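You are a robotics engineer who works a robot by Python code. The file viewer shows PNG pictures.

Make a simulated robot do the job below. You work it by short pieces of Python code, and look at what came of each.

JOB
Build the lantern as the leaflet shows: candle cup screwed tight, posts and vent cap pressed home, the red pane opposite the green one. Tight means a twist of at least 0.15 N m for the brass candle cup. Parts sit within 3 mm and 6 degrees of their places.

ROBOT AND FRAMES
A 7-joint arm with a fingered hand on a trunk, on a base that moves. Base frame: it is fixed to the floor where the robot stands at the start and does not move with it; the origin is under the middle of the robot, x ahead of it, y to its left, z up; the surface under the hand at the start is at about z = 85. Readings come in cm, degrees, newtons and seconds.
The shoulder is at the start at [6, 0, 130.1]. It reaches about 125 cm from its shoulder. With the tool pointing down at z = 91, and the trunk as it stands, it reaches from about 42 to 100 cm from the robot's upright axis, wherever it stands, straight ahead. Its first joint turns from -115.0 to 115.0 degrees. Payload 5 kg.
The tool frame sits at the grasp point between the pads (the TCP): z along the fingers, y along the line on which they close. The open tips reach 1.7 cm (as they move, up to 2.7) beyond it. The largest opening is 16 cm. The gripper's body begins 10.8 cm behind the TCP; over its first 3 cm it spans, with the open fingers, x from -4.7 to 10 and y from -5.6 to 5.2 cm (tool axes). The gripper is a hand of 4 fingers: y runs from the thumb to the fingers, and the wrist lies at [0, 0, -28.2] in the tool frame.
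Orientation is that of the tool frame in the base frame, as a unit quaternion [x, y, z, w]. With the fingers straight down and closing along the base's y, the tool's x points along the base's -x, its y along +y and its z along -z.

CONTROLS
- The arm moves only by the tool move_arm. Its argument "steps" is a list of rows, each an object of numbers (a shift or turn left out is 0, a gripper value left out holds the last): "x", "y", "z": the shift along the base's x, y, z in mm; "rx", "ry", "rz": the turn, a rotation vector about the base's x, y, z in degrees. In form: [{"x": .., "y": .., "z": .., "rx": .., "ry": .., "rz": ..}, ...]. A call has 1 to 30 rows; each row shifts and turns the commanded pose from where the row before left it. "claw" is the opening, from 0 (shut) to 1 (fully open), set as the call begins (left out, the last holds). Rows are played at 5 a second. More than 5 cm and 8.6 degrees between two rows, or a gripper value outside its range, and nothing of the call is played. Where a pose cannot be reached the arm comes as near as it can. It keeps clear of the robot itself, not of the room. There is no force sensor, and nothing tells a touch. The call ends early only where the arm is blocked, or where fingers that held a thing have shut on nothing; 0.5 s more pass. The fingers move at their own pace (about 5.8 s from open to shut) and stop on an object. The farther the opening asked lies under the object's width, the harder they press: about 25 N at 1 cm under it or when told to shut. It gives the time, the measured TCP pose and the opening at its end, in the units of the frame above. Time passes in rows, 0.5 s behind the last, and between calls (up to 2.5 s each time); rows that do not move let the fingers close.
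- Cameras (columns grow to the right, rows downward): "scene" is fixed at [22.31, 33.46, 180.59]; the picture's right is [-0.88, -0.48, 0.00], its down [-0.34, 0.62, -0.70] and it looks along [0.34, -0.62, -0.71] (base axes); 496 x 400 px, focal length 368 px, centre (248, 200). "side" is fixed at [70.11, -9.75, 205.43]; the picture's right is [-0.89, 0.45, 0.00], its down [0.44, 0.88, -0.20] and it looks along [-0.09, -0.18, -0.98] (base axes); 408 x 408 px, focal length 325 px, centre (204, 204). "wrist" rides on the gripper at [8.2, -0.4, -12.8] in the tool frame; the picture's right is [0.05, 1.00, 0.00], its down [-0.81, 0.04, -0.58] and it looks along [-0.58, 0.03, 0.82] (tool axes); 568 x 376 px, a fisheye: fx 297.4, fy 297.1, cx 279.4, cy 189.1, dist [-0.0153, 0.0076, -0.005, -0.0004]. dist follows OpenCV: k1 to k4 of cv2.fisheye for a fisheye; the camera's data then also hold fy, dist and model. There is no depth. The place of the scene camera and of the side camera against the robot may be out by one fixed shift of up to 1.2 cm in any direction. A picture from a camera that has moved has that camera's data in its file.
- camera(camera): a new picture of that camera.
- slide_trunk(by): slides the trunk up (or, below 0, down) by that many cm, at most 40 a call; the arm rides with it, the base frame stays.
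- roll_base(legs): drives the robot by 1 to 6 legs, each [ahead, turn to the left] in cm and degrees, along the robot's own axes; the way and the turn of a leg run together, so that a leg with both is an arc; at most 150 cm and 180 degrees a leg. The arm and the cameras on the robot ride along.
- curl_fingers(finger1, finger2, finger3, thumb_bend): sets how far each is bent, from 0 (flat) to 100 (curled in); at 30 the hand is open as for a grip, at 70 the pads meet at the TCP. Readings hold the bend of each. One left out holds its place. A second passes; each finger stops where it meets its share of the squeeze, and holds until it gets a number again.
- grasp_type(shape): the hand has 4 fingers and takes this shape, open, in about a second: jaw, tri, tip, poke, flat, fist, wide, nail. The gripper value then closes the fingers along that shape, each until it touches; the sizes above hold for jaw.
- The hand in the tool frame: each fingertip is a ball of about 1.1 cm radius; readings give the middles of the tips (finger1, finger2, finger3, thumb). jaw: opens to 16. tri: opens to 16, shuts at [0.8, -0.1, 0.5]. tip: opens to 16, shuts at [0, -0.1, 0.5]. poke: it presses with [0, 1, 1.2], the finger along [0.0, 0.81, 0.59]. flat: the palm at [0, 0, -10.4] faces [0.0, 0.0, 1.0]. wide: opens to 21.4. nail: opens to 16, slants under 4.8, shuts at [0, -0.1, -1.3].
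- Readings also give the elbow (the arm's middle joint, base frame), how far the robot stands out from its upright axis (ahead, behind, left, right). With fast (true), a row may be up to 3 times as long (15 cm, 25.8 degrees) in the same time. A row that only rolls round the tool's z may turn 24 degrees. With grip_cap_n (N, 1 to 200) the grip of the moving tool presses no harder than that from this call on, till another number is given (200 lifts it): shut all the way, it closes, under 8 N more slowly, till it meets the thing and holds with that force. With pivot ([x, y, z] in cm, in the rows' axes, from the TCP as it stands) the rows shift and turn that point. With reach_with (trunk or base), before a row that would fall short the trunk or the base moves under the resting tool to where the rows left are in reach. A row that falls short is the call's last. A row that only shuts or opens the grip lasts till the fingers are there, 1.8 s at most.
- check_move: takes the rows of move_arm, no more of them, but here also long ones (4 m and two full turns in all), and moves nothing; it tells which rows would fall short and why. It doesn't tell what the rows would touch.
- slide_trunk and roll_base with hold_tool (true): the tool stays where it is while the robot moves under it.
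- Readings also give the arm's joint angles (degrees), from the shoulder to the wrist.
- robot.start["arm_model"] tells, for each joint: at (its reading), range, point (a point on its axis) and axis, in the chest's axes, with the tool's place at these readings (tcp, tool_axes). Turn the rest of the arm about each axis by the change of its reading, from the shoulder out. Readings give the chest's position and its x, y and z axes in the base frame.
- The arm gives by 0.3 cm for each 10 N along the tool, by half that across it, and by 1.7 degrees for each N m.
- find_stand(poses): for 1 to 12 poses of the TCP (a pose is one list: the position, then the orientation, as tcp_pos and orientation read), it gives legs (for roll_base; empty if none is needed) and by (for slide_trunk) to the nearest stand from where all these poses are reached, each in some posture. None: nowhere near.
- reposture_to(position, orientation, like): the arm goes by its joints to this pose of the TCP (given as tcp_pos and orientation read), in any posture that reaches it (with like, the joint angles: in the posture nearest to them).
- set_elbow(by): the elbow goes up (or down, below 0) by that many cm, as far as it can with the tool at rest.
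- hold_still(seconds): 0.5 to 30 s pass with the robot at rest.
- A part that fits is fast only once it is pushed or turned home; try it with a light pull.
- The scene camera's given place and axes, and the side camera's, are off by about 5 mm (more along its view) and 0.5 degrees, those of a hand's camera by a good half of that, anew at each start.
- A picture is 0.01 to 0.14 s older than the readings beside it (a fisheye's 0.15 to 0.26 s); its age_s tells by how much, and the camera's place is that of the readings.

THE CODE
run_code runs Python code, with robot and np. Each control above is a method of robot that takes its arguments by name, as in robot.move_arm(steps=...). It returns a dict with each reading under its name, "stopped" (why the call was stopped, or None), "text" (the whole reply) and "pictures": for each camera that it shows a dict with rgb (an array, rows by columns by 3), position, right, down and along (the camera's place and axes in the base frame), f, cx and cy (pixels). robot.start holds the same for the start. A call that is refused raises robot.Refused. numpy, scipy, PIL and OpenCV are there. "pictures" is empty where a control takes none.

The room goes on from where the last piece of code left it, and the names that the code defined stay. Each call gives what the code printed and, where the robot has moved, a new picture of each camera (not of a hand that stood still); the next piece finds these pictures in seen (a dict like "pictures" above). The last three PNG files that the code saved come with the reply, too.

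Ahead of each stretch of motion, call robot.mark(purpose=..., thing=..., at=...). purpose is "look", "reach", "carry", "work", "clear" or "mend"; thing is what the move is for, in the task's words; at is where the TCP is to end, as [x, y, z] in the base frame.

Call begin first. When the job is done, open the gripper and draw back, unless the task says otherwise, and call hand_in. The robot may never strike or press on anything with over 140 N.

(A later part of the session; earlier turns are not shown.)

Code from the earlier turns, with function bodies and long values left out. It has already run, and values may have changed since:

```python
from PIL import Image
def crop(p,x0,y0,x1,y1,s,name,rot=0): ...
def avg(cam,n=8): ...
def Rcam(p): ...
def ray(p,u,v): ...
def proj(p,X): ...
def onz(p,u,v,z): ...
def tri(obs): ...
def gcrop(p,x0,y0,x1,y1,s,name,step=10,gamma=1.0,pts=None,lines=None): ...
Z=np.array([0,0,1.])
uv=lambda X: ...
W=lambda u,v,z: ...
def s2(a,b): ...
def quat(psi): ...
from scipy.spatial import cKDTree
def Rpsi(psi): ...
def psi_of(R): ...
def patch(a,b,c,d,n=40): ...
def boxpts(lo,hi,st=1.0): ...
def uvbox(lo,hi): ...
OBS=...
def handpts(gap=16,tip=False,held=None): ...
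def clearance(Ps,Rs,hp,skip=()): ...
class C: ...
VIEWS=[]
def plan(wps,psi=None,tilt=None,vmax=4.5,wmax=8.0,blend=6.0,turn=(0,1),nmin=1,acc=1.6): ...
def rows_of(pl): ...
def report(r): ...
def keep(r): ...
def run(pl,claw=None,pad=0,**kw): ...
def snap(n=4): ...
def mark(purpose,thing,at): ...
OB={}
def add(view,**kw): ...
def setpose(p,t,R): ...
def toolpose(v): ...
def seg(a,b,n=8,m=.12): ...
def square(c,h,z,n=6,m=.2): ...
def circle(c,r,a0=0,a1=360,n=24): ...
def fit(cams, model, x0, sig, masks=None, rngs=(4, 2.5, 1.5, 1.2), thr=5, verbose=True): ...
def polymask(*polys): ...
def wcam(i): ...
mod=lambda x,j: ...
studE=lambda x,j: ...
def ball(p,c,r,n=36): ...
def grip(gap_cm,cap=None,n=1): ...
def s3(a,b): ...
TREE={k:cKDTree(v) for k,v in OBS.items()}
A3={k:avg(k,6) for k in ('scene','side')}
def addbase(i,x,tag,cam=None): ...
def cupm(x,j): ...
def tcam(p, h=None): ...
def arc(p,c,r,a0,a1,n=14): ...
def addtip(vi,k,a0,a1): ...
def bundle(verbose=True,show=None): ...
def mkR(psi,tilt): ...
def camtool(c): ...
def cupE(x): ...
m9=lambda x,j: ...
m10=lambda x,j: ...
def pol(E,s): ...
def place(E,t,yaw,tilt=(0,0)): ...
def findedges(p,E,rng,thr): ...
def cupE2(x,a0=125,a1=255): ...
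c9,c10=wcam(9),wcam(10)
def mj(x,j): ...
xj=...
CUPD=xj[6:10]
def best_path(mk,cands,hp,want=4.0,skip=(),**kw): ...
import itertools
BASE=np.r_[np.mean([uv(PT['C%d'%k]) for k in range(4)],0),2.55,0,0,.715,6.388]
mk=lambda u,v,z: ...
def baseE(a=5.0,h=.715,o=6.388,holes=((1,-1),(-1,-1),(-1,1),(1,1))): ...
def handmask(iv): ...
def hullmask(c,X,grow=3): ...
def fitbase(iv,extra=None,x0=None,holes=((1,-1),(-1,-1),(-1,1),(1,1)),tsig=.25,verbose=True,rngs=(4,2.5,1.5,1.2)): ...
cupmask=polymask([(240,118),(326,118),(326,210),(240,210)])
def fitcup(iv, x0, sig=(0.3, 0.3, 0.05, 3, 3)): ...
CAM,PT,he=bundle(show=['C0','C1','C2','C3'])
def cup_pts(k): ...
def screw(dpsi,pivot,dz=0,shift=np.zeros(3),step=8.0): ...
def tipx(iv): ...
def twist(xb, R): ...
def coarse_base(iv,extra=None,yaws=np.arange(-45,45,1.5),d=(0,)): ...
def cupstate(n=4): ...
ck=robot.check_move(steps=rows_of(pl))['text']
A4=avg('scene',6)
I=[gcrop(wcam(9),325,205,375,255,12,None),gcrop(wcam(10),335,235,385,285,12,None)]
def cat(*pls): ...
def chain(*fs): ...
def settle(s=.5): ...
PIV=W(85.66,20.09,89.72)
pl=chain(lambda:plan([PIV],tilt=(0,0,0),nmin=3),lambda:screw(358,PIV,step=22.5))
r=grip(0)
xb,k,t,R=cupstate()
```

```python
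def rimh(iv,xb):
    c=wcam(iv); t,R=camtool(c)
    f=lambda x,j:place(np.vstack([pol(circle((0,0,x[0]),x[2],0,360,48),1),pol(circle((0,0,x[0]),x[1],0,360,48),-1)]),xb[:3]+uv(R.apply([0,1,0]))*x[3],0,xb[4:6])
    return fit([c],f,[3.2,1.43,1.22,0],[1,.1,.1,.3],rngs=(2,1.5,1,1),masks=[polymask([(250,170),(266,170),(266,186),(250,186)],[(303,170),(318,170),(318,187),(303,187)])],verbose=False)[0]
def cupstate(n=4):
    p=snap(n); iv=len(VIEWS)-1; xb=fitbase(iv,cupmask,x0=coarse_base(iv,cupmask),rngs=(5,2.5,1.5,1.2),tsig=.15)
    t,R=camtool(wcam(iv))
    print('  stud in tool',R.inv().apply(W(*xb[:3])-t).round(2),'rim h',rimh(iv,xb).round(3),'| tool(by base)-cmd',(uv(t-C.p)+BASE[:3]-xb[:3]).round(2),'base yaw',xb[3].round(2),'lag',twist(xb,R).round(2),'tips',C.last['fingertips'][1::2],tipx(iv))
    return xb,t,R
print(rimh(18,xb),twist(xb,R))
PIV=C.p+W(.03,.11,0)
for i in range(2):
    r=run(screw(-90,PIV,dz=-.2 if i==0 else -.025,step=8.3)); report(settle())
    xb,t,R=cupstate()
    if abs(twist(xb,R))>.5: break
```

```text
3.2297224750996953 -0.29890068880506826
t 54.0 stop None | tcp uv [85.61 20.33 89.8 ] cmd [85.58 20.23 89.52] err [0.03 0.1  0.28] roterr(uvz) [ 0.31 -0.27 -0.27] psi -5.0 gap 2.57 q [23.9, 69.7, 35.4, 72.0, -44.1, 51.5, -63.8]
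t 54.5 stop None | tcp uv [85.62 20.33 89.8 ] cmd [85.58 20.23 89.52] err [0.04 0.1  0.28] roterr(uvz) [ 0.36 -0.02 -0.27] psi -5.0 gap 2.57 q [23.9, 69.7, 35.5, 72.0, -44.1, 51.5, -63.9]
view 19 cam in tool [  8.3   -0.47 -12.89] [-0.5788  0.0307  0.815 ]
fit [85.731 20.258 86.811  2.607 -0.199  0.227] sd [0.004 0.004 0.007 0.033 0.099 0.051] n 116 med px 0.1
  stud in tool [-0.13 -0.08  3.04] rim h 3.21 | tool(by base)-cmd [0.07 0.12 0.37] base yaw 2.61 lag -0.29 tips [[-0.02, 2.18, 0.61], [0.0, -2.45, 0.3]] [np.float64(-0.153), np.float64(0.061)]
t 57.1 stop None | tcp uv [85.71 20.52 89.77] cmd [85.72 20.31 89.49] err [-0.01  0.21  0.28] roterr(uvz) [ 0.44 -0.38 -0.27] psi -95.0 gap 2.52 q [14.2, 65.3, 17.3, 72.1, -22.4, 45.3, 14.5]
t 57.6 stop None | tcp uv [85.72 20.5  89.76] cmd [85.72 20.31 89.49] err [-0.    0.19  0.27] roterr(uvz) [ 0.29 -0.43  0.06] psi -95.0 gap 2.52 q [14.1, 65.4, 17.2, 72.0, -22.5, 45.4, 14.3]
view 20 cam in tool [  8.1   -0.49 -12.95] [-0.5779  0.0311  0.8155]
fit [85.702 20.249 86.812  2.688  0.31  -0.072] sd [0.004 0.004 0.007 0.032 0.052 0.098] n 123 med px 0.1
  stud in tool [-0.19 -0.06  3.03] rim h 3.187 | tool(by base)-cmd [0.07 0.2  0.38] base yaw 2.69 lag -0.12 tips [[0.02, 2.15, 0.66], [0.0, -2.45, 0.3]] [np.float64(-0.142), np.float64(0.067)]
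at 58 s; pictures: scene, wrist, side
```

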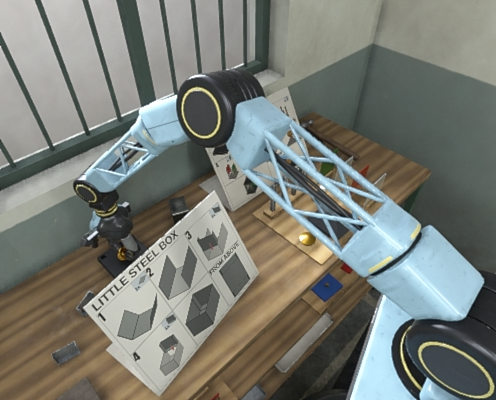

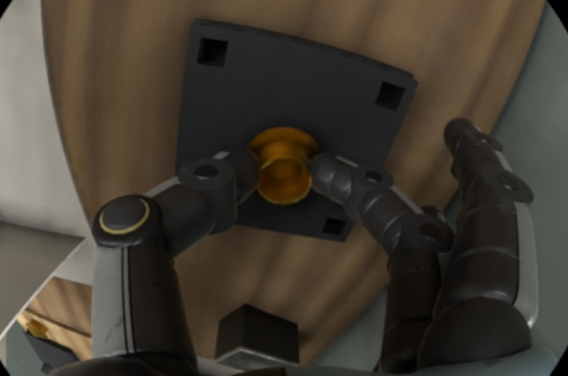

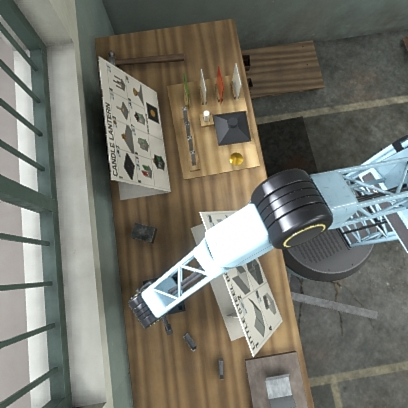

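```python
for i in range(2):
    r=run(screw(-90,PIV,dz=-.025,step=8.3)); report(settle())
    xb,t,R=cupstate()
    if abs(twist(xb,R))>.5: break
```

```text
t 60.3 stop None | tcp uv [85.86 20.27 89.84] cmd [85.8  20.17 89.47] err [0.06 0.1  0.37] roterr(uvz) [-0.19 -0.17 -0.27] psi -185.0 gap 2.51 q [3.3, 64.4, -2.0, 71.2, 1.7, 44.4, 89.8]
t 60.8 stop None | tcp uv [85.86 20.27 89.84] cmd [85.8  20.17 89.47] err [0.06 0.1  0.37] roterr(uvz) [-0.33 -0.09 -0.27] psi -185.0 gap 2.51 q [3.3, 64.4, -2.0, 71.1, 1.7, 44.5, 89.8]
view 21 cam in tool [  8.15  -0.36 -12.82] [-0.5785  0.0305  0.8151]
fit [85.658 20.256 86.865  2.55   0.004 -0.146] sd [0.004 0.004 0.007 0.033 0.1   0.052] n 123 med px 0.11
  stud in tool [-0.16 -0.06  2.99] rim h 3.167 | tool(by base)-cmd [0.17 0.14 0.37] base yaw 2.55 lag -0.25 tips [[0.02, 2.15, 0.66], [0.0, -2.45, 0.3]] [np.float64(-0.084), np.float64(0.074)]
t 63.3 stop None | tcp uv [85.75 20.18 89.79] cmd [85.66 20.09 89.44] err [0.09 0.09 0.35] roterr(uvz) [ 0.27  0.24 -0.27] psi -275.0 gap 2.5 q [-6.9, 66.2, -20.8, 71.5, 26.2, 47.1, 164.8]
t 63.8 stop None | tcp uv [85.75 20.18 89.79] cmd [85.66 20.09 89.44] err [0.09 0.09 0.35] roterr(uvz) [ 0.33  0.34 -0.11] psi -275.0 gap 2.5 q [-6.9, 66.2, -20.8, 71.5, 26.2, 47.1, 164.8]
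view 22 cam in tool [  8.15  -0.27 -12.91] [-0.5739  0.0305  0.8183]
fit [85.708 20.364 86.871  2.604 -0.207 -0.054] sd [0.004 0.005 0.008 0.036 0.054 0.108] n 122 med px 0.2
  stud in tool [-0.16 -0.08  2.97] rim h 3.131 | tool(by base)-cmd [0.11 0.05 0.37] base yaw 2.6 lag -0.23 tips [[0.04, 2.11, 0.63], [0.0, -2.45, 0.3]] [np.float64(-0.051), np.float64(0.061)]
at 64 s; pictures: scene, wrist, side
```

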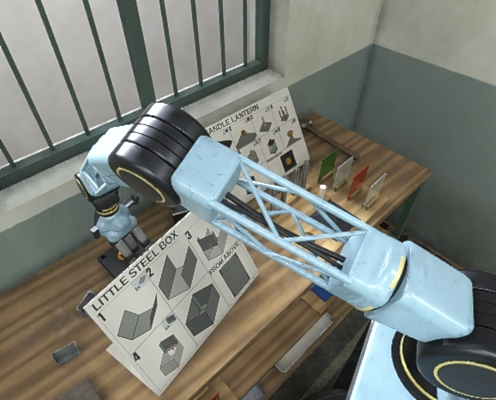

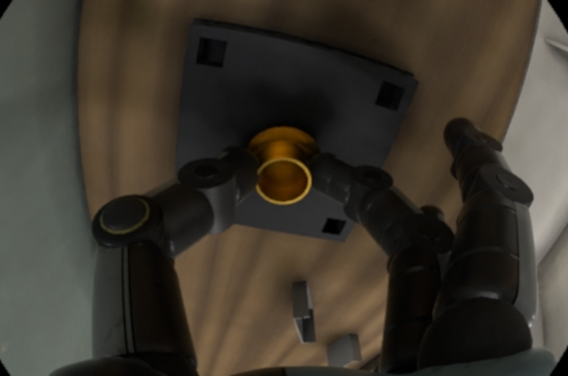

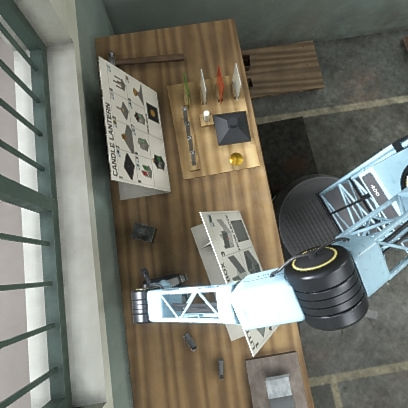

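```python
PIV=W(85.68,20.2,89.63)
pl=chain(lambda:plan([PIV],nmin=3),lambda:screw(360,PIV,step=22.5))
r=run(pl,claw=4.2/16); print(r['fingertips'])
r=grip(0)
xb,t,R=cupstate(); h0=rimh(len(VIEWS)-1,xb)
for i in range(2):
    r=run(chain(lambda:plan([C.p-Z*(.2 if i==0 else .05)]),lambda:screw(-180,C.p,step=15))); report(settle())
    xb,t,R=cupstate(); h1=rimh(len(VIEWS)-1,xb)
    if abs(twist(xb,R)+.2)>.3 or h0-h1<.025: break
    h0=h1
```

```text
t 69.4 stop None | tcp uv [85.62 20.26 90.05] cmd [85.68 20.2  89.63] err [-0.06  0.06  0.42] roterr(uvz) [0.37 0.19 0.38] psi 85.0 gap 4.25 q [33.0, 79.2, 57.2, 71.6, -67.3, 63.6, -145.4]
[[3.01, 12.4, -1.55], [0.0, 3.21, 0.71], [-3.04, 12.49, -1.39], [-0.02, -3.38, 0.33]]
t 71.3 stop None | tcp uv [85.8  20.44 89.88] cmd [85.68 20.2  89.63] err [0.12 0.24 0.25] roterr(uvz) [ 0.23  0.4  -0.11] psi 85.0 gap 2.31 q [32.8, 79.4, 57.0, 71.2, -67.3, 63.8, -145.1]
bend [18.0, 64.0, 18.0, 64.0] tips [[3.01, 10.59, -0.13], [-0.07, 2.18, 0.78], [-2.92, 10.54, -0.1], [0.0, -2.37, 0.37]]
view 23 cam in tool [  8.1   -0.38 -12.79] [-0.5746  0.0308  0.8178]
fit [85.779 20.416 86.84   2.529 -0.372 -0.09 ] sd [0.004 0.005 0.008 0.038 0.057 0.108] n 117 med px 0.2
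  stud in tool [0.08 0.   3.03] rim h 3.125 | tool(by base)-cmd [0.12 0.18 0.25] base yaw 2.53 lag -0.09 tips [[-0.07, 2.18, 0.78], [0.0, -2.37, 0.37]] [np.float64(-0.063), np.float64(0.049)]
t 74.4 stop None | tcp uv [85.71 20.25 89.8 ] cmd [85.68 20.2  89.43] err [0.03 0.05 0.37] roterr(uvz) [ 0.09 -0.31 -0.43] psi -95.0 gap 2.32 q [22.0, 68.6, 31.9, 72.0, -40.5, 50.1, 24.6]
t 74.9 stop None | tcp uv [85.71 20.25 89.79] cmd [85.68 20.2  89.43] err [0.03 0.05 0.36] roterr(uvz) [ 0.19 -0.37 -0.27] psi -95.0 gap 2.32 q [22.0, 68.6, 31.9, 72.0, -40.5, 50.1, 24.6]
view 24 cam in tool [  8.13  -0.57 -12.81] [-0.5791  0.0266  0.8148]
fit [85.63  20.209 86.824  2.582  0.376 -0.002] sd [0.004 0.004 0.007 0.034 0.052 0.1  ] n 119 med px 0.19
  stud in tool [ 0.03 -0.    2.98] rim h 3.074 | tool(by base)-cmd [0.11 0.09 0.4 ] base yaw 2.58 lag -0.41 tips [[-0.07, 2.18, 0.78], [0.0, -2.37, 0.37]] [np.float64(-0.119), np.float64(0.063)]
t 78.1 stop None | tcp uv [85.81 20.38 89.74] cmd [85.68 20.2  89.38] err [0.13 0.18 0.36] roterr(uvz) [ 0.16  0.04 -0.35] psi -275.0 gap 2.27 q [-2.7, 65.0, -12.6, 71.4, 15.9, 45.3, 171.4]
t 78.6 stop None | tcp uv [85.81 20.39 89.73] cmd [85.68 20.2  89.38] err [0.13 0.19 0.35] roterr(uvz) [ 0.17  0.3  -0.27] psi -275.0 gap 2.27 q [-2.7, 65.0, -12.6, 71.4, 15.8, 45.4, 171.4]
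view 25 cam in tool [  8.05  -0.23 -12.82] [-0.5744  0.0276  0.8181]
fit [85.72  20.355 86.809  2.576 -0.177 -0.049] sd [0.004 0.004 0.007 0.035 0.055 0.102] n 118 med px 0.19
  stud in tool [0.1  0.01 2.93] rim h 3.026 | tool(by base)-cmd [0.12 0.22 0.4 ] base yaw 2.58 lag -0.38 tips [[-0.07, 2.18, 0.78], [0.0, -2.37, 0.37]] [np.float64(-0.062), np.float64(0.072)]
at 79 s; pictures: scene, wrist, side
```

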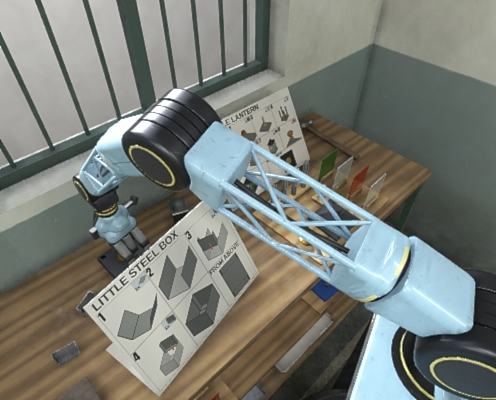

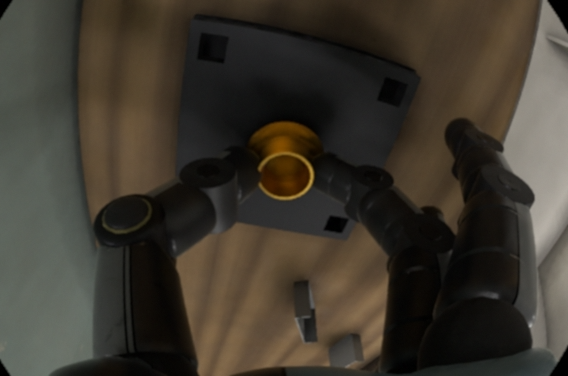

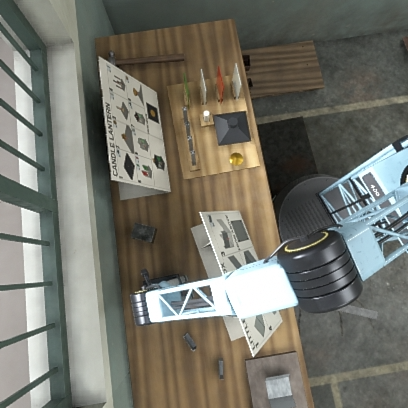

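```python
add(9,trayBL=(350.6,230.8),roofBL=(271.6,35.8),roofBR=(68.6,17.3),candle=(36.6,92),cup=tuple(proj(c9,W(*xj[:3])+Z*CUPD[1])))
add(10,trayBL=(357.3,259.3),roofBL=(272,52),roofBR=(35,32))
OB['cup'][8]=tuple(proj(CAM[8],W(*(xj[:3]+xj[12:15]))+Z*CUPD[1]))
for iv in (18,19,20,21,24):
    addbase(iv,fitbase(iv,cupmask,tsig=1,verbose=False),'D')
CAM,PT,he=bundle(show=['D0','D1','D2','D3','cup','trayBL','trayBR','candle','roofBL','roofBR','p1','p2','p3','p4'])
```

```text
rms 0.49 [0, 1, 2, 4, 5, 6, 7, 8, 9, 10, 11, 18, 19, 20, 21, 24]
[[ 0.3   0.23 -0.56  0.32 -0.01 -0.19]
 [ 0.24  1.46 -0.26 -0.16 -0.35 -0.4 ]
 [-0.03 -0.25  0.29  0.19 -0.35 -0.13]
 [ 0.08  0.04 -0.06  0.04 -0.02  0.04]
 [-0.02 -0.13  0.06 -0.03  0.03 -0.04]
 [-0.    0.01  0.01  0.   -0.   -0.01]
 [-0.01 -0.03 -0.04  0.    0.    0.01]
 [ 0.01  0.03  0.04  0.   -0.01 -0.01]
 [-0.04 -0.06  0.02 -0.01 -0.01 -0.03]
 [ 0.01 -0.01 -0.01 -0.01 -0.    0.02]
 [ 0.03  0.1   0.08 -0.04 -0.   -0.05]
 [-0.01 -0.    0.03 -0.02  0.07  0.04]
 [-0.08 -0.04 -0.17  0.04 -0.04  0.07]
 [ 0.03  0.07 -0.01 -0.01  0.    0.01]
 [-0.07 -0.02 -0.    0.02  0.    0.  ]
 [-0.02  0.    0.01  0.02 -0.02 -0.02]
 [-0.01  0.    0.02 -0.02  0.02 -0.03]
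 [ 0.03 -0.01 -0.04  0.02 -0.    0.03]
 [ 0.07  0.02  0.01 -0.03  0.01  0.02]]
he sd [0.03 0.04 0.04 0.1  0.09 0.11]
trayBL [ 72.52 -20.94  85.93] [0.1  0.07 0.12]
roofBL [ 57.47 -31.77  87.27] [0.06 0.05 0.15]
roofBR [ 57.37 -44.61  87.27] [0.06 0.08 0.12]
candle [ 60.27 -43.22  92.44] [0.06 0.07 0.1 ]
p1 [ 67.8  -26.09  99.32] [0.09 0.06 0.12]
p2 [ 67.97 -31.54  99.34] [0.09 0.06 0.12]
p3 [ 68.14 -37.08  99.25] [0.08 0.07 0.12]
p4 [ 68.24 -42.52  99.28] [0.08 0.08 0.12]
cup [ 63.21 -29.88  88.95] [0.08 0.05 0.13]
trayBR [ 73.63 -60.61  86.06] [0.13 0.39 0.54]
D0 [90.93 15.49 86.84] [0.04 0.04 0.06]
D1 [80.94 15.04 86.84] [0.04 0.04 0.06]
D2 [80.47 25.02 86.84] [0.04 0.04 0.06]
D3 [90.46 25.48 86.84] [0.04 0.04 0.06]
at 79 s; pictures: none, as the robot has not moved
```

```python
BASE[:4]=[85.70,20.26,86.84,2.6]
PIV=W(85.66,20.16,89.55)
pl=chain(lambda:plan([PIV],nmin=3),lambda:screw(330,PIV,step=22.5))
r=run(pl,claw=4.2/16)
r=grip(0)
xb,t,R=cupstate(); h0=rimh(len(VIEWS)-1,xb)
for i in range(3):
    r=run(chain(lambda:plan([C.p-Z*(.2 if i==0 else .03)]),lambda:screw(-100,C.p,step=12.5))); report(settle())
    xb,t,R=cupstate(); h1=rimh(len(VIEWS)-1,xb)
    if twist(xb,R)>.15 or h0-h1<.01: break
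    h0=h1
```

```text
t 84.0 stop None | tcp uv [85.66 20.25 89.77] cmd [85.66 20.16 89.55] err [0.   0.09 0.22] roterr(uvz) [0.16 0.33 0.54] psi 55.0 gap 4.35 q [28.9, 74.2, 46.7, 71.5, -56.4, 57.6, -119.3]
t 85.7 stop None | tcp uv [85.66 20.3  89.74] cmd [85.66 20.16 89.55] err [-0.    0.14  0.19] roterr(uvz) [0.24 0.41 0.18] psi 55.0 gap 2.5 q [28.8, 74.2, 46.7, 71.5, -56.3, 57.6, -119.0]
bend [14.0, 65.0, 14.0, 63.0] tips [[3.02, 11.06, -0.44], [-0.09, 2.06, 0.61], [-2.98, 11.07, -0.4], [0.02, -2.53, 0.31]]
view 26 cam in tool [  8.03  -0.29 -13.04] [-0.5765  0.0269  0.8167]
fit [85.752 20.312 86.841  2.565 -0.011  0.164] sd [0.004 0.005 0.007 0.036 0.054 0.1  ] n 120 med px 0.2
  stud in tool [ 0.06 -0.15  3.02] rim h 3.03 | tool(by base)-cmd [-0.07  0.19  0.31] base yaw 2.56 lag 0.19 tips [[-0.09, 2.06, 0.61], [0.02, -2.53, 0.31]] [np.float64(-0.132), np.float64(0.032)]
t 88.0 stop None | tcp uv [85.5  20.69 89.62] cmd [85.66 20.16 89.35] err [-0.16  0.53  0.27] roterr(uvz) [ 0.21 -0.25 -0.28] psi -45.0 gap 2.29 q [20.7, 68.2, 29.4, 71.9, -37.2, 49.0, -27.2]
t 88.5 stop None | tcp uv [85.52 20.68 89.61] cmd [85.66 20.16 89.35] err [-0.14  0.52  0.26] roterr(uvz) [ 0.33 -0.14 -0.28] psi -45.0 gap 2.23 q [20.7, 68.1, 29.3, 72.0, -37.2, 49.0, -27.1]
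view 27 cam in tool [  8.06  -0.52 -12.81] [-0.5774  0.0293  0.8158]
fit [85.951 20.307 86.911  3.586 -0.094 -1.123] sd [0.009 0.009 0.017 0.068 0.144 0.09 ] n 53 med px 0.38
  stud in tool [-0.48 -0.08  2.71] rim h 3.342 | tool(by base)-cmd [-0.36  0.38  0.2 ] base yaw 3.59 lag -1.32 tips [[0.04, 1.59, 0.35], [0.06, -2.08, 0.18]] [np.float64(-0.09), np.float64(-0.185)]
at 89 s; pictures: scene, wrist, side
```

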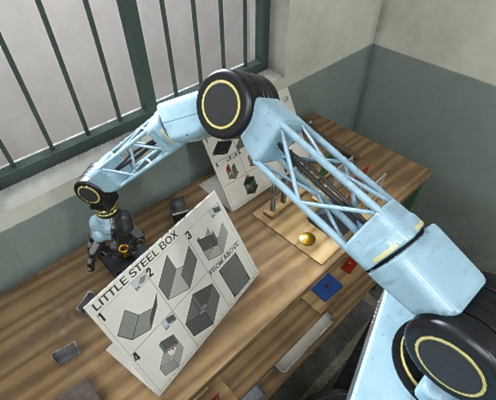

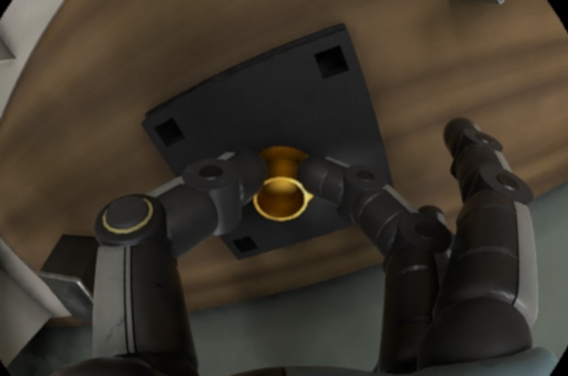

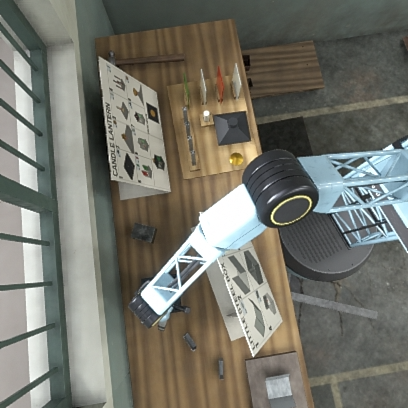

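```python
iv=27; c=wcam(iv); cm2=polymask([(240,135),(326,135),(326,230),(240,230)])
g=np.array([uv(onz(c,*q,86.84)) for q in [(170,131),(332,62),(245,244)]]); print(g)
ctr=(g[1]+g[2])/2; yaw=np.degrees(np.arctan2(g[2,1]-g[0,1],g[2,0]-g[0,0]))
xb=fitbase(iv,cm2,x0=np.r_[ctr,yaw],tsig=1.); t,R=camtool(c)
xb=fitbase(iv,cm2,x0=np.r_[ctr,yaw],tsig=.15)
def rimh2(iv,xb,mask=None,h=3.0):
    c=wcam(iv); t,R=camtool(c)
    f=lambda x,j:place(np.vstack([pol(circle((0,0,x[0]),x[2],0,360,48),1),pol(circle((0,0,x[0]),x[1],0,360,48),-1)]),xb[:3]+uv(R.apply([0,1,0]))*x[3],0,xb[4:6])
    x=fit([c],f,[h,1.43,1.22,0],[1,.1,.1,.3],rngs=(2,1.5,1,1),masks=[mask]); rimh2.pts=f(x,0)[:,:3]; return x
print('stud in tool',R.inv().apply(W(*xb[:3])-t).round(2)); rimh2(iv,xb)
gcrop(c,120,10,440,270,4,'a.png',gamma=.6,pts=np.vstack([fitbase.pts,rimh2.pts]),step=20)
print(C.last['text'])
```

```text
[[81.5  15.14 86.84]
 [81.74 25.01 86.84]
 [91.48 14.86 86.84]]
fit [86.645 19.894 86.772 -1.028  0.102 -0.005] sd [0.005 0.004 0.009 0.033 0.119 0.052] n 127 med px 0.1
fit [86.646 19.894 86.769 -1.039  0.061  0.005] sd [0.004 0.003 0.008 0.031 0.094 0.049] n 127 med px 0.1
stud in tool [-1.29 -0.13  2.85]
fit [ 3.04   1.437  1.235 -0.01 ] sd [0.004 0.003 0.003 0.003] n 90 med px 0.11
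clock: 88.5
tcp_pos: [87.72, -6.76, 89.61]
orientation: [0.385, 0.923, 0.003, 0.001]
finger_gap: 2.23
shape: tip
bend: [27.0, 68.0, 27.0, 64.0]
fingertips: [[3.07, 9.39, 0.46], [0.04, 1.59, 0.35], [-3.05, 9.4, 0.47], [0.06, -2.08, 0.18]]
joint angles: [20.7, 68.1, 29.3, 72.0, -37.2, 49.0, -27.1]
elbow: [51.39, -14.89, 145.47]
trunk travel left (down, up): [-65.6, 33.4]
robot x, y, heading: [-0.14, -0.02, -0.2]
stands out: [98.2, 31.0, 35.0, 35.1]
chest position: [-0.02, -0.75, 130.21]
chest axes: [[1.0, 0.0001, 0.0004], [-0.0001, 1.0, 0.0059], [-0.0004, -0.0059, 1.0]]
at 89 s; pictures: a.png
```

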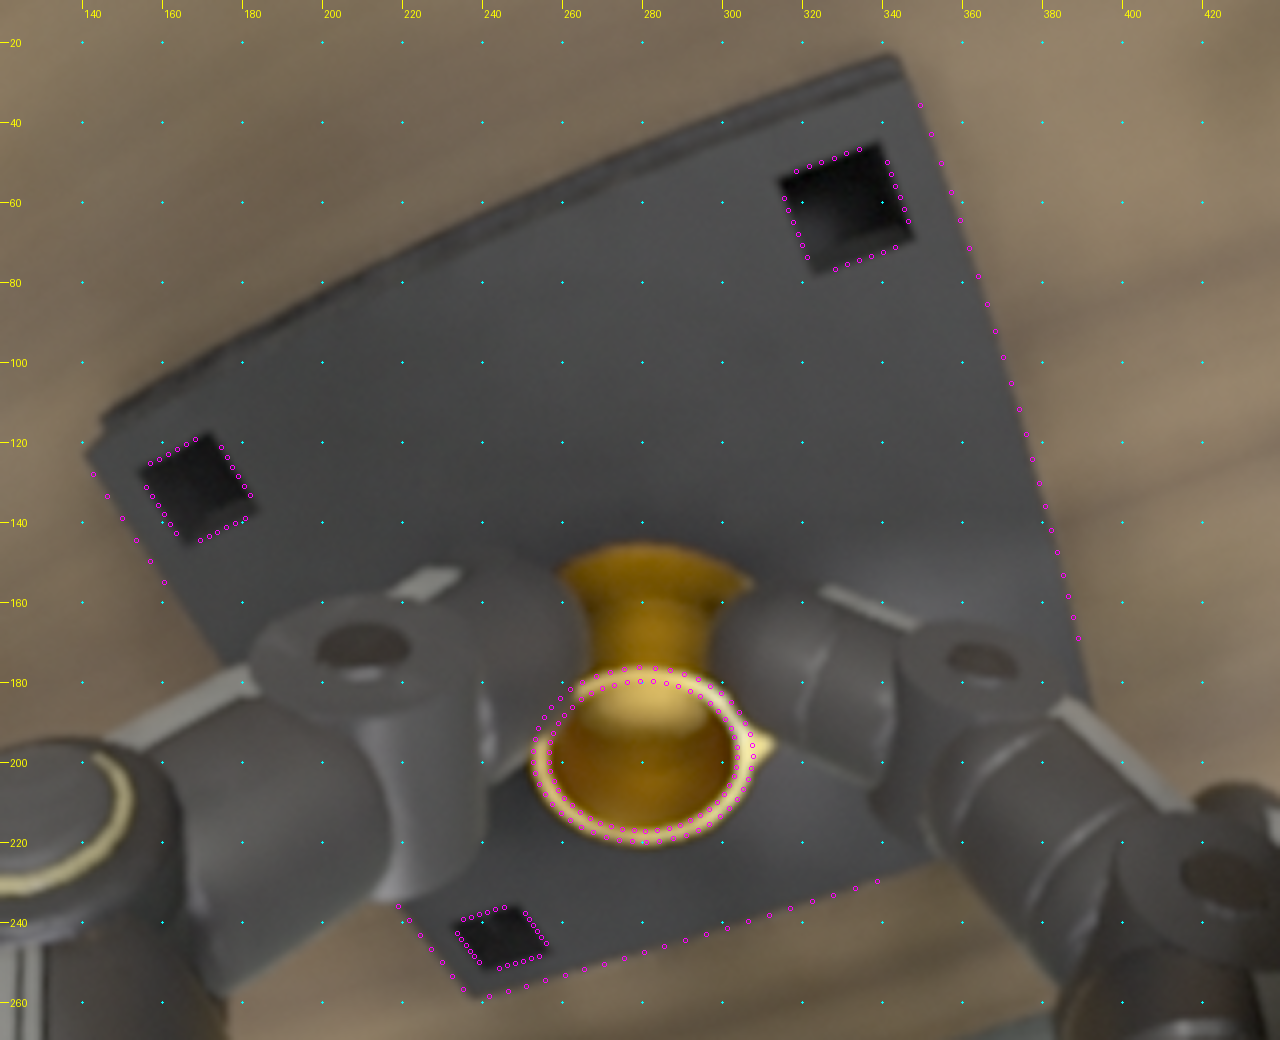

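```python
BASE[:4]=[86.68,19.88,86.84,-1.03]
def onx(p,u,v,x):
    o,d=ray(p,u,v); return (o+d*(x-o[0])/d[0]).round(2)
p=tcam(VIEWS[9])
for x in (1.4,1.7,2.0): print(x,'ring',onx(p,109.5,218,x),'disc edge',onx(p,79,228,x),onx(p,146,213,x),'distal joint',onx(p,185,170,x-.3))
for x in (1.1,1.3): print(x,'f2 distal',onx(p,392,181,x),'f2 mid',onx(p,442,238,x+.15),onx(p,468,245,x+.15),'f1 idle',onx(p,527,158,3+x),onx(p,532,198,3.15+x))
# candle from four wrist views
def cyl_sil(c,a,b,r,f0,f1,n=10):
    a=np.array(a);b=np.array(b); d=(b-a)/np.linalg.norm(b-a); w=c['position']-a; w=w-d*(w@d); D=np.linalg.norm(w); w/=D; s=np.cross(d,w)
    o=[w*r*r/D+sg*s*r*np.sqrt(1-(r/D)**2) for sg in (1,-1)]
    return np.vstack([seg(a+(b-a)*f0+o[0],a+(b-a)*f1+o[0],n,0),seg(a+(b-a)*f1+o[1],a+(b-a)*f0+o[1],n,0)])
cs=[CAM[9],CAM[8],CAM[1],CAM[0]]
def cand(x,j):
    top=W(*x[:3]); bot=W(x[0]+x[4],x[1]+x[5],85.93)
    return np.vstack([place(pol(circle((0,0,0),x[3],0,360,24),-1),x[:3],0),pol(cyl_sil(cs[j],bot,top,x[3],.35,.9),0)])
xk=fit(cs,cand,[*uv(PT['candle']),1.1,0,0],[1,1,1,.2,.3,.3],rngs=(2,1.5,1,1))
gcrop(CAM[9],0,10,140,130,8,'a.png',pts=cand(xk,0)[:,:3])
```

```text
1.4 ring [ 1.4  -6.54 -5.34] disc edge [ 1.4  -7.61 -6.04] [ 1.4  -5.15 -4.9 ] distal joint [ 1.1  -4.58 -1.46]
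1.7 ring [ 1.7  -6.28 -5.66] disc edge [ 1.7  -7.3  -6.33] [ 1.7  -4.95 -5.24] distal joint [ 1.4  -4.42 -1.93]
2.0 ring [ 2.   -6.02 -5.98] disc edge [ 2.   -6.99 -6.61] [ 2.   -4.75 -5.58] distal joint [ 1.7  -4.25 -2.39]
1.1 f2 distal [ 1.1   4.97 -1.55] f2 mid [ 1.25  5.84 -5.51] [ 1.25  6.93 -5.94] f1 idle [ 4.1  10.82 -3.5 ] [ 4.25  7.78 -6.88]
1.3 f2 distal [ 1.3   4.81 -1.86] f2 mid [ 1.45  5.65 -5.71] [ 1.45  6.71 -6.13] f1 idle [ 4.3  10.26 -3.94] [ 4.45  7.35 -7.16]
fit [ 60.271 -43.195  92.516   1.075   0.042  -0.073] sd [0.006 0.008 0.012 0.003 0.027 0.043] n 172 med px 0.11
at 89 s; pictures: a.png
```

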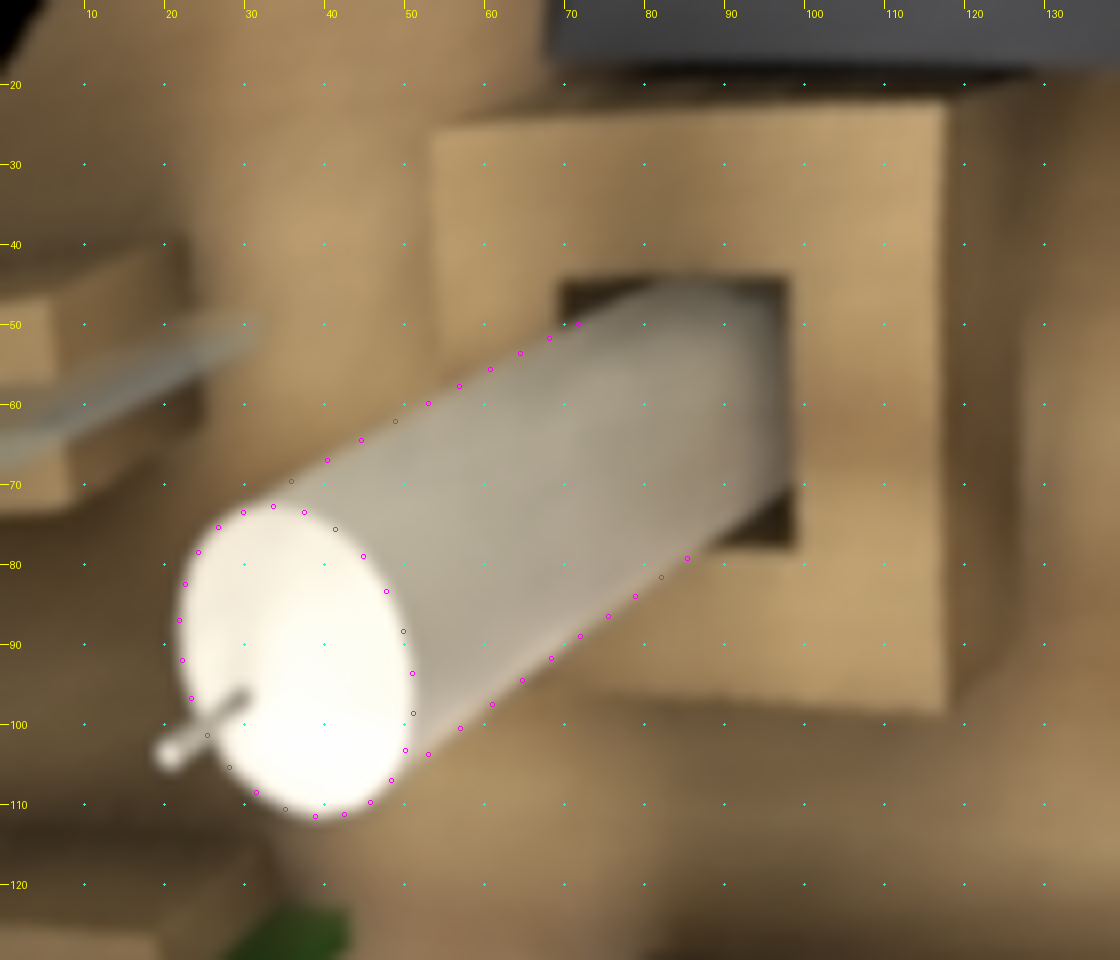

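```python
def handsph(gap,shape='tip',held=None):
    Sp=[]
    def cap(a,b,ra,rb):
        a=np.array(a,float);b=np.array(b,float); n=int(np.linalg.norm(b-a)/.8)+2
        for f in np.linspace(0,1,n): Sp.append([*(a+(b-a)*f),ra+(rb-ra)*f])
    h=gap/2
    cap((0,-h-1.32,.37),(0,-(5.5+.35*h),-5.6),1.35,1.8); cap((0,-(5.5+.35*h),-5.6),(0,-4,-11),1.8,1.8)
    for x in (3,0,-3):
        if x==0 or shape=='jaw':
            cap((x,h+1.04,.6),(x,4.9+.35*h,-5.6),1.08,1.4); cap((x,4.9+.35*h,-5.6),(x,4,-11),1.4,1.4)
        else:
            for tp in((x,12.45,-1.5),(x,11.1,-.4),(x,9.4,.6)): cap(tp,(x,7.6,-7),1.08,1.4)
            cap((x,7.6,-7),(x,4,-11),1.4,1.4)
    for q in boxpts((-4,-4.7,-16),(4,4.2,-11.5),1.3): Sp.append([*q,1])
    for q in boxpts((5,-2,-15),(9.5,1.2,-11.8),1.3): Sp.append([*q,1])
    cap((0,0,-19),(0,0,-30),5.5,5.5)
    if held is not None:
        for q in boxpts(*held): Sp.append([*q,0])
    return np.array(Sp)
def clearance(Ps,Rs,hp,skip=()):
    Ps=np.array(Ps); Rs=list(Rs)
    if len(Ps)>1: Rs=Rs+Rs[1:]; Ps=np.vstack([Ps,(Ps[1:]+Ps[:-1])/2])
    rad=np.tile(hp[:,3] if hp.shape[1]>3 else np.zeros(len(hp)),len(Ps))
    allp=np.concatenate([p+R.apply(hp[:,:3]) for p,R in zip(Ps,Rs)])
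    return {k:round(float(min(12,(t.query(allp,distance_upper_bound=18)[0]-rad).min())),1) for k,t in TREE.items() if k not in skip}
def setobs(k,pts):
    if pts is None: OBS.pop(k,None); TREE.pop(k,None)
    else: OBS[k]=pts; TREE[k]=cKDTree(pts)
setobs('posts',None); setobs('panes',None)
for k in('p1','p2','p3','p4'): setobs(k,uvbox((*(uv(PT[k])[:2]-.7),86),(*(uv(PT[k])[:2]+.7),99.7)))
for k in('g','c1','r','c2'):
    a=uv(PT[k+'L']); print(k,a,uv(PT[k+'R'])); setobs(k,uvbox((a[0]-.2,a[1]-9.3,86),(a[0]+.4,a[1],97.9)))
setobs('roof',np.vstack([uvbox((51-h,-38.2-h,z-.1),(51+h,-38.2+h,z)) for h,z in zip(np.linspace(6.4,1.5,6),np.linspace(87.3,90.8,6))]))
setobs('cupb',uvbox((BASE[0]-1.4,BASE[1]-1.4,87),(BASE[0]+1.4,BASE[1]+1.4,89.9)))
mark('clear','candle cup',W(85.6,20,96))
r=grip(4.0)
u0,v0,z0=uv(C.p); hp=handsph(4.0)
mk=lambda u,v,z:[W(u0,v0-2,100),W(u,v,z),W(60.25,-43.35,108),W(60.25,-43.35,96.3)]
pl,cl=best_path(mk,list(itertools.product((78,81,84,87),(-18,-13,-8),(108,112,116))),hp,skip=('cupb','c1','g','candle','r','endpiece','p4','p3','chimney'),psi=6,tilt=(-1.5,0,0),blend=[7,14,8],turn=(.15,.85))
print(clearance(pl['Ps'],pl['Rs'],hp)); assert min(cl.values())>3.4
mark('reach','candle',W(60.27,-43.2,91.9))
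r=run(pl); report(settle())
p=snap(4); iv=len(VIEWS)-1; c=wcam(iv); cs=[c]
xk2=fit(cs,cand,xk,[1,1,.1,.01,.1,.1],rngs=(4,2,1.5,1),masks=[handmask(iv)])
gcrop(c,100,20,460,300,3.4,'a.png',pts=cand(xk2,0)[:,:3],step=20)
```

```text
g [ 66.18 -48.99  97.73] [ 66.24 -57.82  98.  ]
c1 [ 59.67 -49.16  97.7 ] [ 59.85 -58.28  97.76]
r [ 53.06 -49.27  97.81] [ 53.3  -58.51  97.53]
c2 [ 46.56 -49.4   97.95] [ 46.8  -58.49  97.86]
t 90.2 stop None | tcp uv [85.66 20.38 89.56] cmd [85.66 20.16 89.35] err [-0.    0.22  0.21] roterr(uvz) [ 0.11 -0.12 -0.03] psi -45.0 gap 4.07 q [20.7, 68.2, 29.3, 71.7, -37.3, 49.1, -27.4]
bend [1.0, 60.0, 1.0, 60.0] tips [[2.98, 12.49, -1.55], [-0.04, 3.14, 0.63], [-3.03, 12.55, -1.48], [0.05, -3.3, 0.34]]
via (78, -18, 108) rows 22 {'steel leaflet': 4.4, 'lantern leaflet': 8.6, 'wall': 5.5, 'window': 12.0, 'box': 10.8, 'p1': 6.7, 'p2': 6.8, 'c2': 10.4, 'roof': 4.3}
{'steel leaflet': 4.4, 'lantern leaflet': 8.6, 'wall': 5.3, 'window': 12.0, 'box': 10.8, 'endpiece': 5.9, 'candle': 1.9, 'chimney': 2.2, 'p1': 6.7, 'p2': 6.8, 'p3': 6.5, 'p4': 5.3, 'g': 2.4, 'c1': 1.1, 'r': 7.3, 'c2': 10.4, 'roof': 4.3, 'cupb': 0.4}
t 95.1 stop None | tcp uv [ 60.27 -43.45  96.58] cmd [ 60.25 -43.35  96.3 ] err [ 0.02 -0.1   0.28] roterr(uvz) [ 0.38 -0.06  0.08] psi 6.0 gap 4.07 q [86.4, 57.5, 42.5, 95.8, -48.8, 48.2, -118.3]
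t 95.6 stop None | tcp uv [ 60.28 -43.43  96.61] cmd [ 60.25 -43.35  96.3 ] err [ 0.03 -0.08  0.31] roterr(uvz) [ 0.38 -0.06  0.08] psi 6.0 gap 4.07 q [86.4, 57.5, 42.5, 95.8, -48.8, 48.1, -118.3]
view 28 cam in tool [  8.07  -0.3  -12.95] [-0.5755  0.0287  0.8173]
fit [ 60.318 -43.361  92.521   1.075  -0.005   0.001] sd [0.037 0.023 0.086 0.006 0.068 0.045] n 38 med px 0.09
at 96 s; pictures: scene, wrist, side, a.png
```

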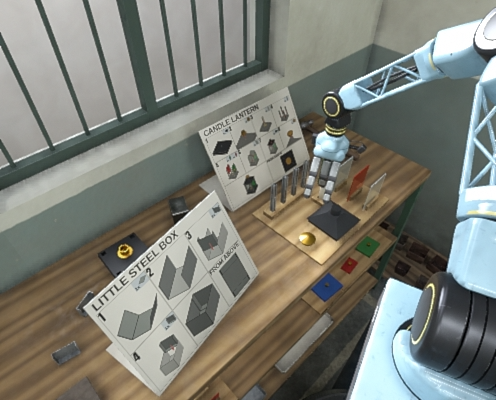

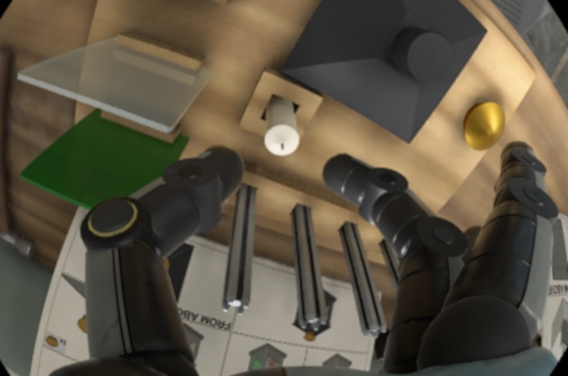

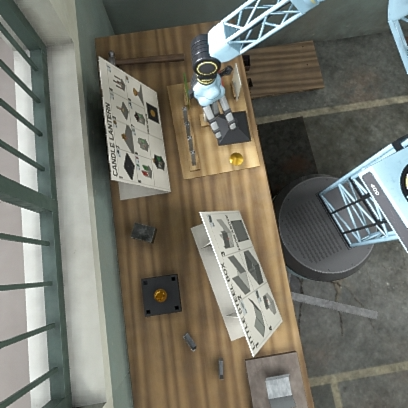

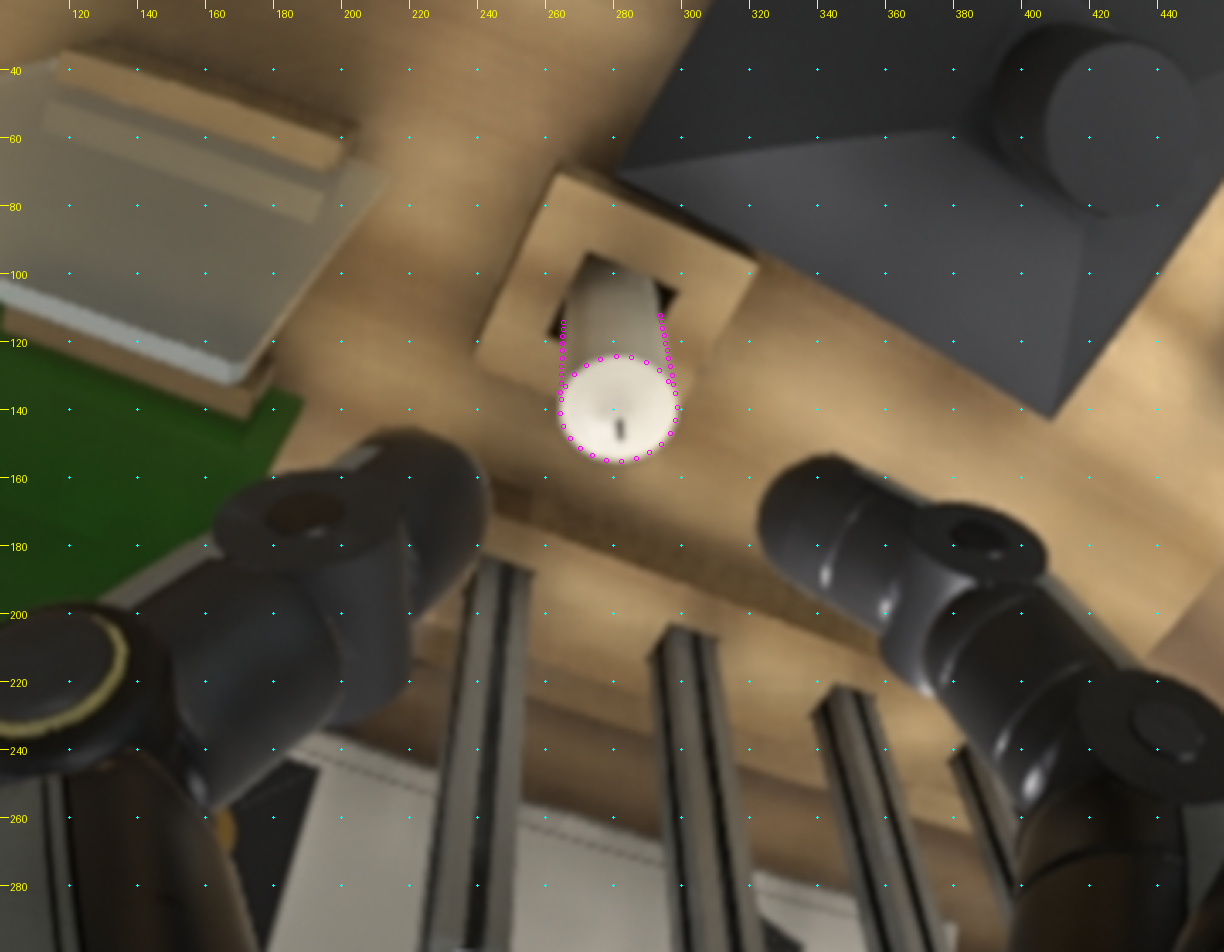

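```python
t,R=camtool(c)
tgt=W(xk2[0],xk2[1],91.5)-R.apply([0,-.02,.5])
pl=plan([C.p+tgt-t],vmax=1.8,acc=.9); print(clearance(pl['Ps'],pl['Rs'],handsph(3.6)))
r=run(pl,claw=3.5/16)
r=grip(0,cap=14)
p=snap(4); iv=len(VIEWS)-1; c=wcam(iv); cs=[c]
xk3=fit(cs,cand,xk2,[1,1,.1,.005,.3,.3],rngs=(4,2,1.5,1),masks=[handmask(iv)])
t,R=camtool(c); print('top in tool',R.inv().apply(W(*xk3[:3])-t))
gcrop(c,180,80,400,250,5.5,'a.png',pts=cand(xk3,0)[:,:3],step=20)
```

```text
{'steel leaflet': 12.0, 'lantern leaflet': 12.0, 'wall': 12.0, 'window': 12.0, 'box': 12.0, 'endpiece': 12.0, 'candle': 0.4, 'chimney': 0.3, 'p1': 8.9, 'p2': 6.5, 'p3': 5.0, 'p4': 3.3, 'g': 1.4, 'c1': 0.8, 'r': 4.5, 'c2': 6.5, 'roof': 0.1, 'cupb': 12.0}
t 97.1 stop None | tcp uv [ 60.24 -43.17  91.93] cmd [ 60.25 -43.34  91.62] err [-0.01  0.17  0.31] roterr(uvz) [ 0.42 -0.17  0.08] psi 6.0 gap 3.51 q [84.6, 60.8, 39.5, 95.1, -50.8, 44.8, -117.0]
t 98.6 stop None | tcp uv [ 60.22 -43.18  91.93] cmd [ 60.25 -43.34  91.62] err [-0.02  0.16  0.31] roterr(uvz) [ 0.28 -0.1   0.31] psi 6.0 gap 1.79 q [84.6, 60.8, 39.5, 95.2, -50.8, 44.7, -117.0]
bend [12.0, 66.0, 15.0, 66.0] tips [[3.04, 11.17, -0.45], [-0.02, 1.82, 0.54], [-3.03, 10.64, -0.01], [0.07, -1.94, 0.38]]
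view 29 cam in tool [  8.26  -0.26 -12.76] [-0.5782  0.0287  0.8153]
fit [ 60.172 -43.075  92.637   1.079  -0.112  -0.289] sd [0.039 0.025 0.062 0.005 0.097 0.067] n 20 med px 0.07
top in tool [-0.02695725  0.07768796 -0.71644319]
at 99 s; pictures: scene, wrist, side, a.png
```

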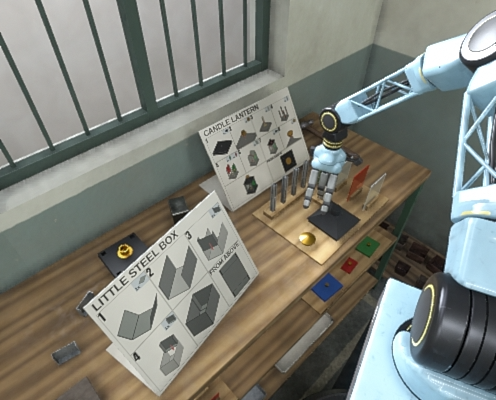

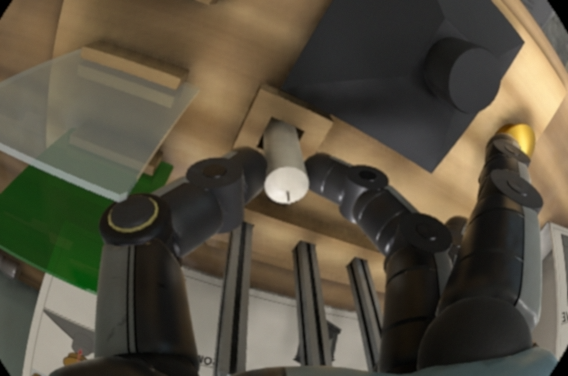

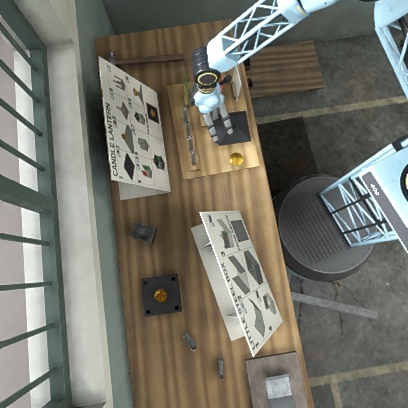

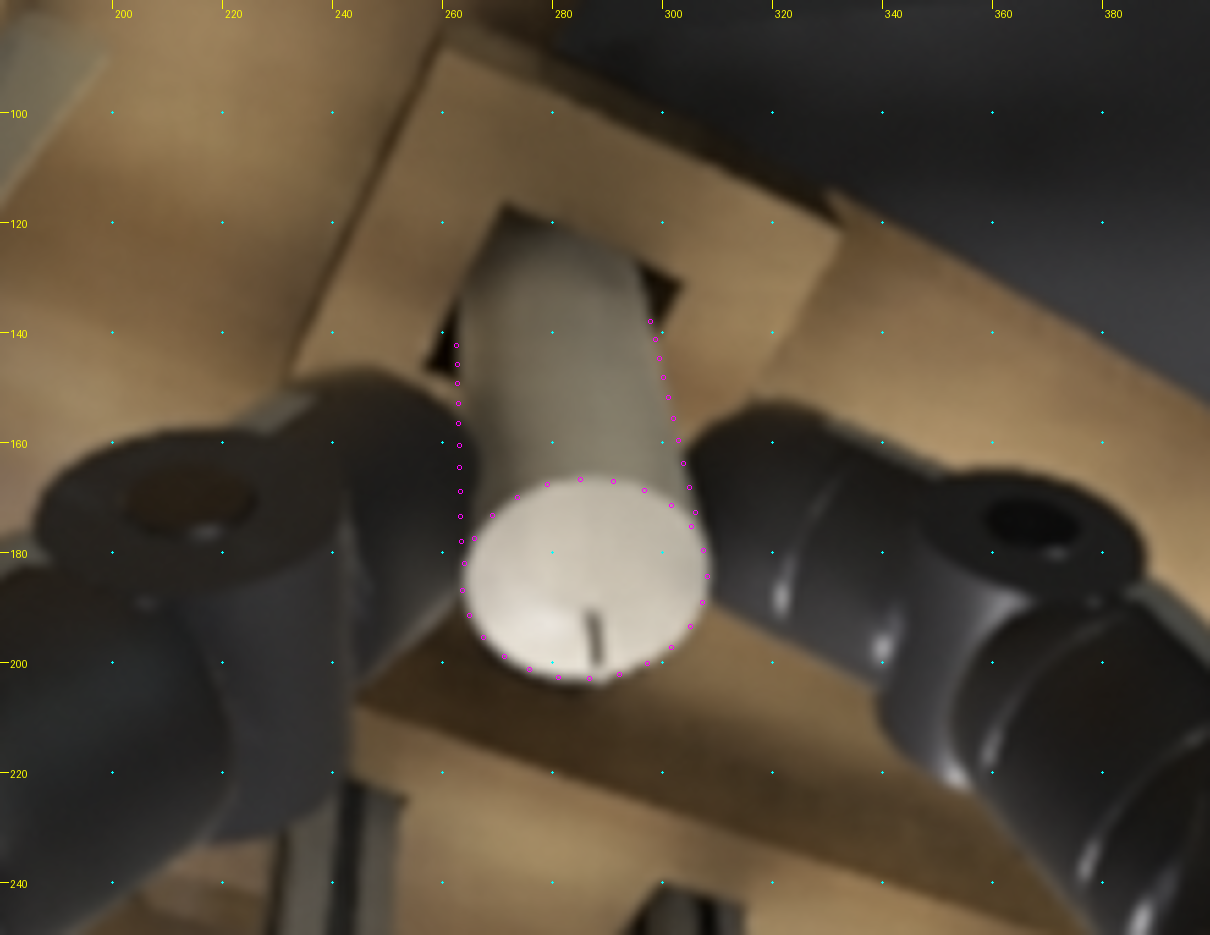

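```python
setobs('candle',None)
u0,v0,z0=uv(C.p); hp=handsph(2.2,held=((-1.1,-1.1,0),(1.1,1.1,6.1)))
OFF=W(.05,.17,.22)
mk=lambda u,v,z:[W(u0,v0,110),W(u,v,z),W(BASE[0],BASE[1]-2,106),W(BASE[0],BASE[1],98.2)-OFF]
pl,cl=best_path(mk,list(itertools.product((78,81,84,87),(-18,-13,-8),(110,114,118))),hp,skip=('cupb','c1','g','r','endpiece','p4','p3','p2','p1','chimney','roof'),psi=-18,blend=[7,14,7],turn=(.25,.85))
cl2=clearance(pl['Ps'][3:],pl['Rs'][3:],hp); print(cl2); assert min(cl.values())>3.4 and min(cl2[k] for k in('p1','p2','p3','p4'))>2
mark('carry','candle',W(BASE[0],BASE[1],94))
r=run(pl); report(settle())
p=snap(6); iv=len(VIEWS)-1; c=wcam(iv)
cm3=polymask([(245,60),(320,60),(320,210),(245,210)])
xb=fitbase(iv,cm3)
gcrop(c,180,20,400,220,5.5,'a.png',pts=fitbase.pts,step=20,gamma=.7)
```

```text
via (81, -18, 110) rows 23 {'steel leaflet': 4.6, 'lantern leaflet': 6.2, 'wall': 8.8, 'window': 12.0, 'box': 11.0, 'c2': 12.0}
{'steel leaflet': 4.6, 'lantern leaflet': 6.2, 'wall': 8.8, 'window': 12.0, 'box': 11.0, 'endpiece': 7.9, 'chimney': 8.2, 'p1': 4.9, 'p2': 4.2, 'p3': 4.2, 'p4': 4.9, 'g': 6.4, 'c1': 4.5, 'r': 7.7, 'c2': 12.0, 'roof': 9.0, 'cupb': 2.0}
t 103.6 stop None | tcp uv [86.55 20.17 98.11] cmd [86.63 19.71 97.98] err [-0.08  0.46  0.13] roterr(uvz) [-0.01  0.12  0.17] psi -18.0 gap 1.79 q [25.8, 64.6, 38.6, 71.9, -40.7, 56.8, -54.0]
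t 104.1 stop None | tcp uv [86.68 20.18 98.35] cmd [86.63 19.71 97.98] err [0.05 0.47 0.37] roterr(uvz) [0.12 0.02 0.28] psi -18.0 gap 1.79 q [25.9, 64.5, 38.6, 72.0, -40.7, 56.7, -54.0]
view 30 cam in tool [  8.22  -0.48 -12.9 ] [-0.576   0.0291  0.8169]
fit [86.724 19.882 86.859 -0.948 -0.161  0.082] sd [0.006 0.006 0.016 0.044 0.198 0.152] n 98 med px 0.1
at 104 s; pictures: scene, wrist, side, a.png
```

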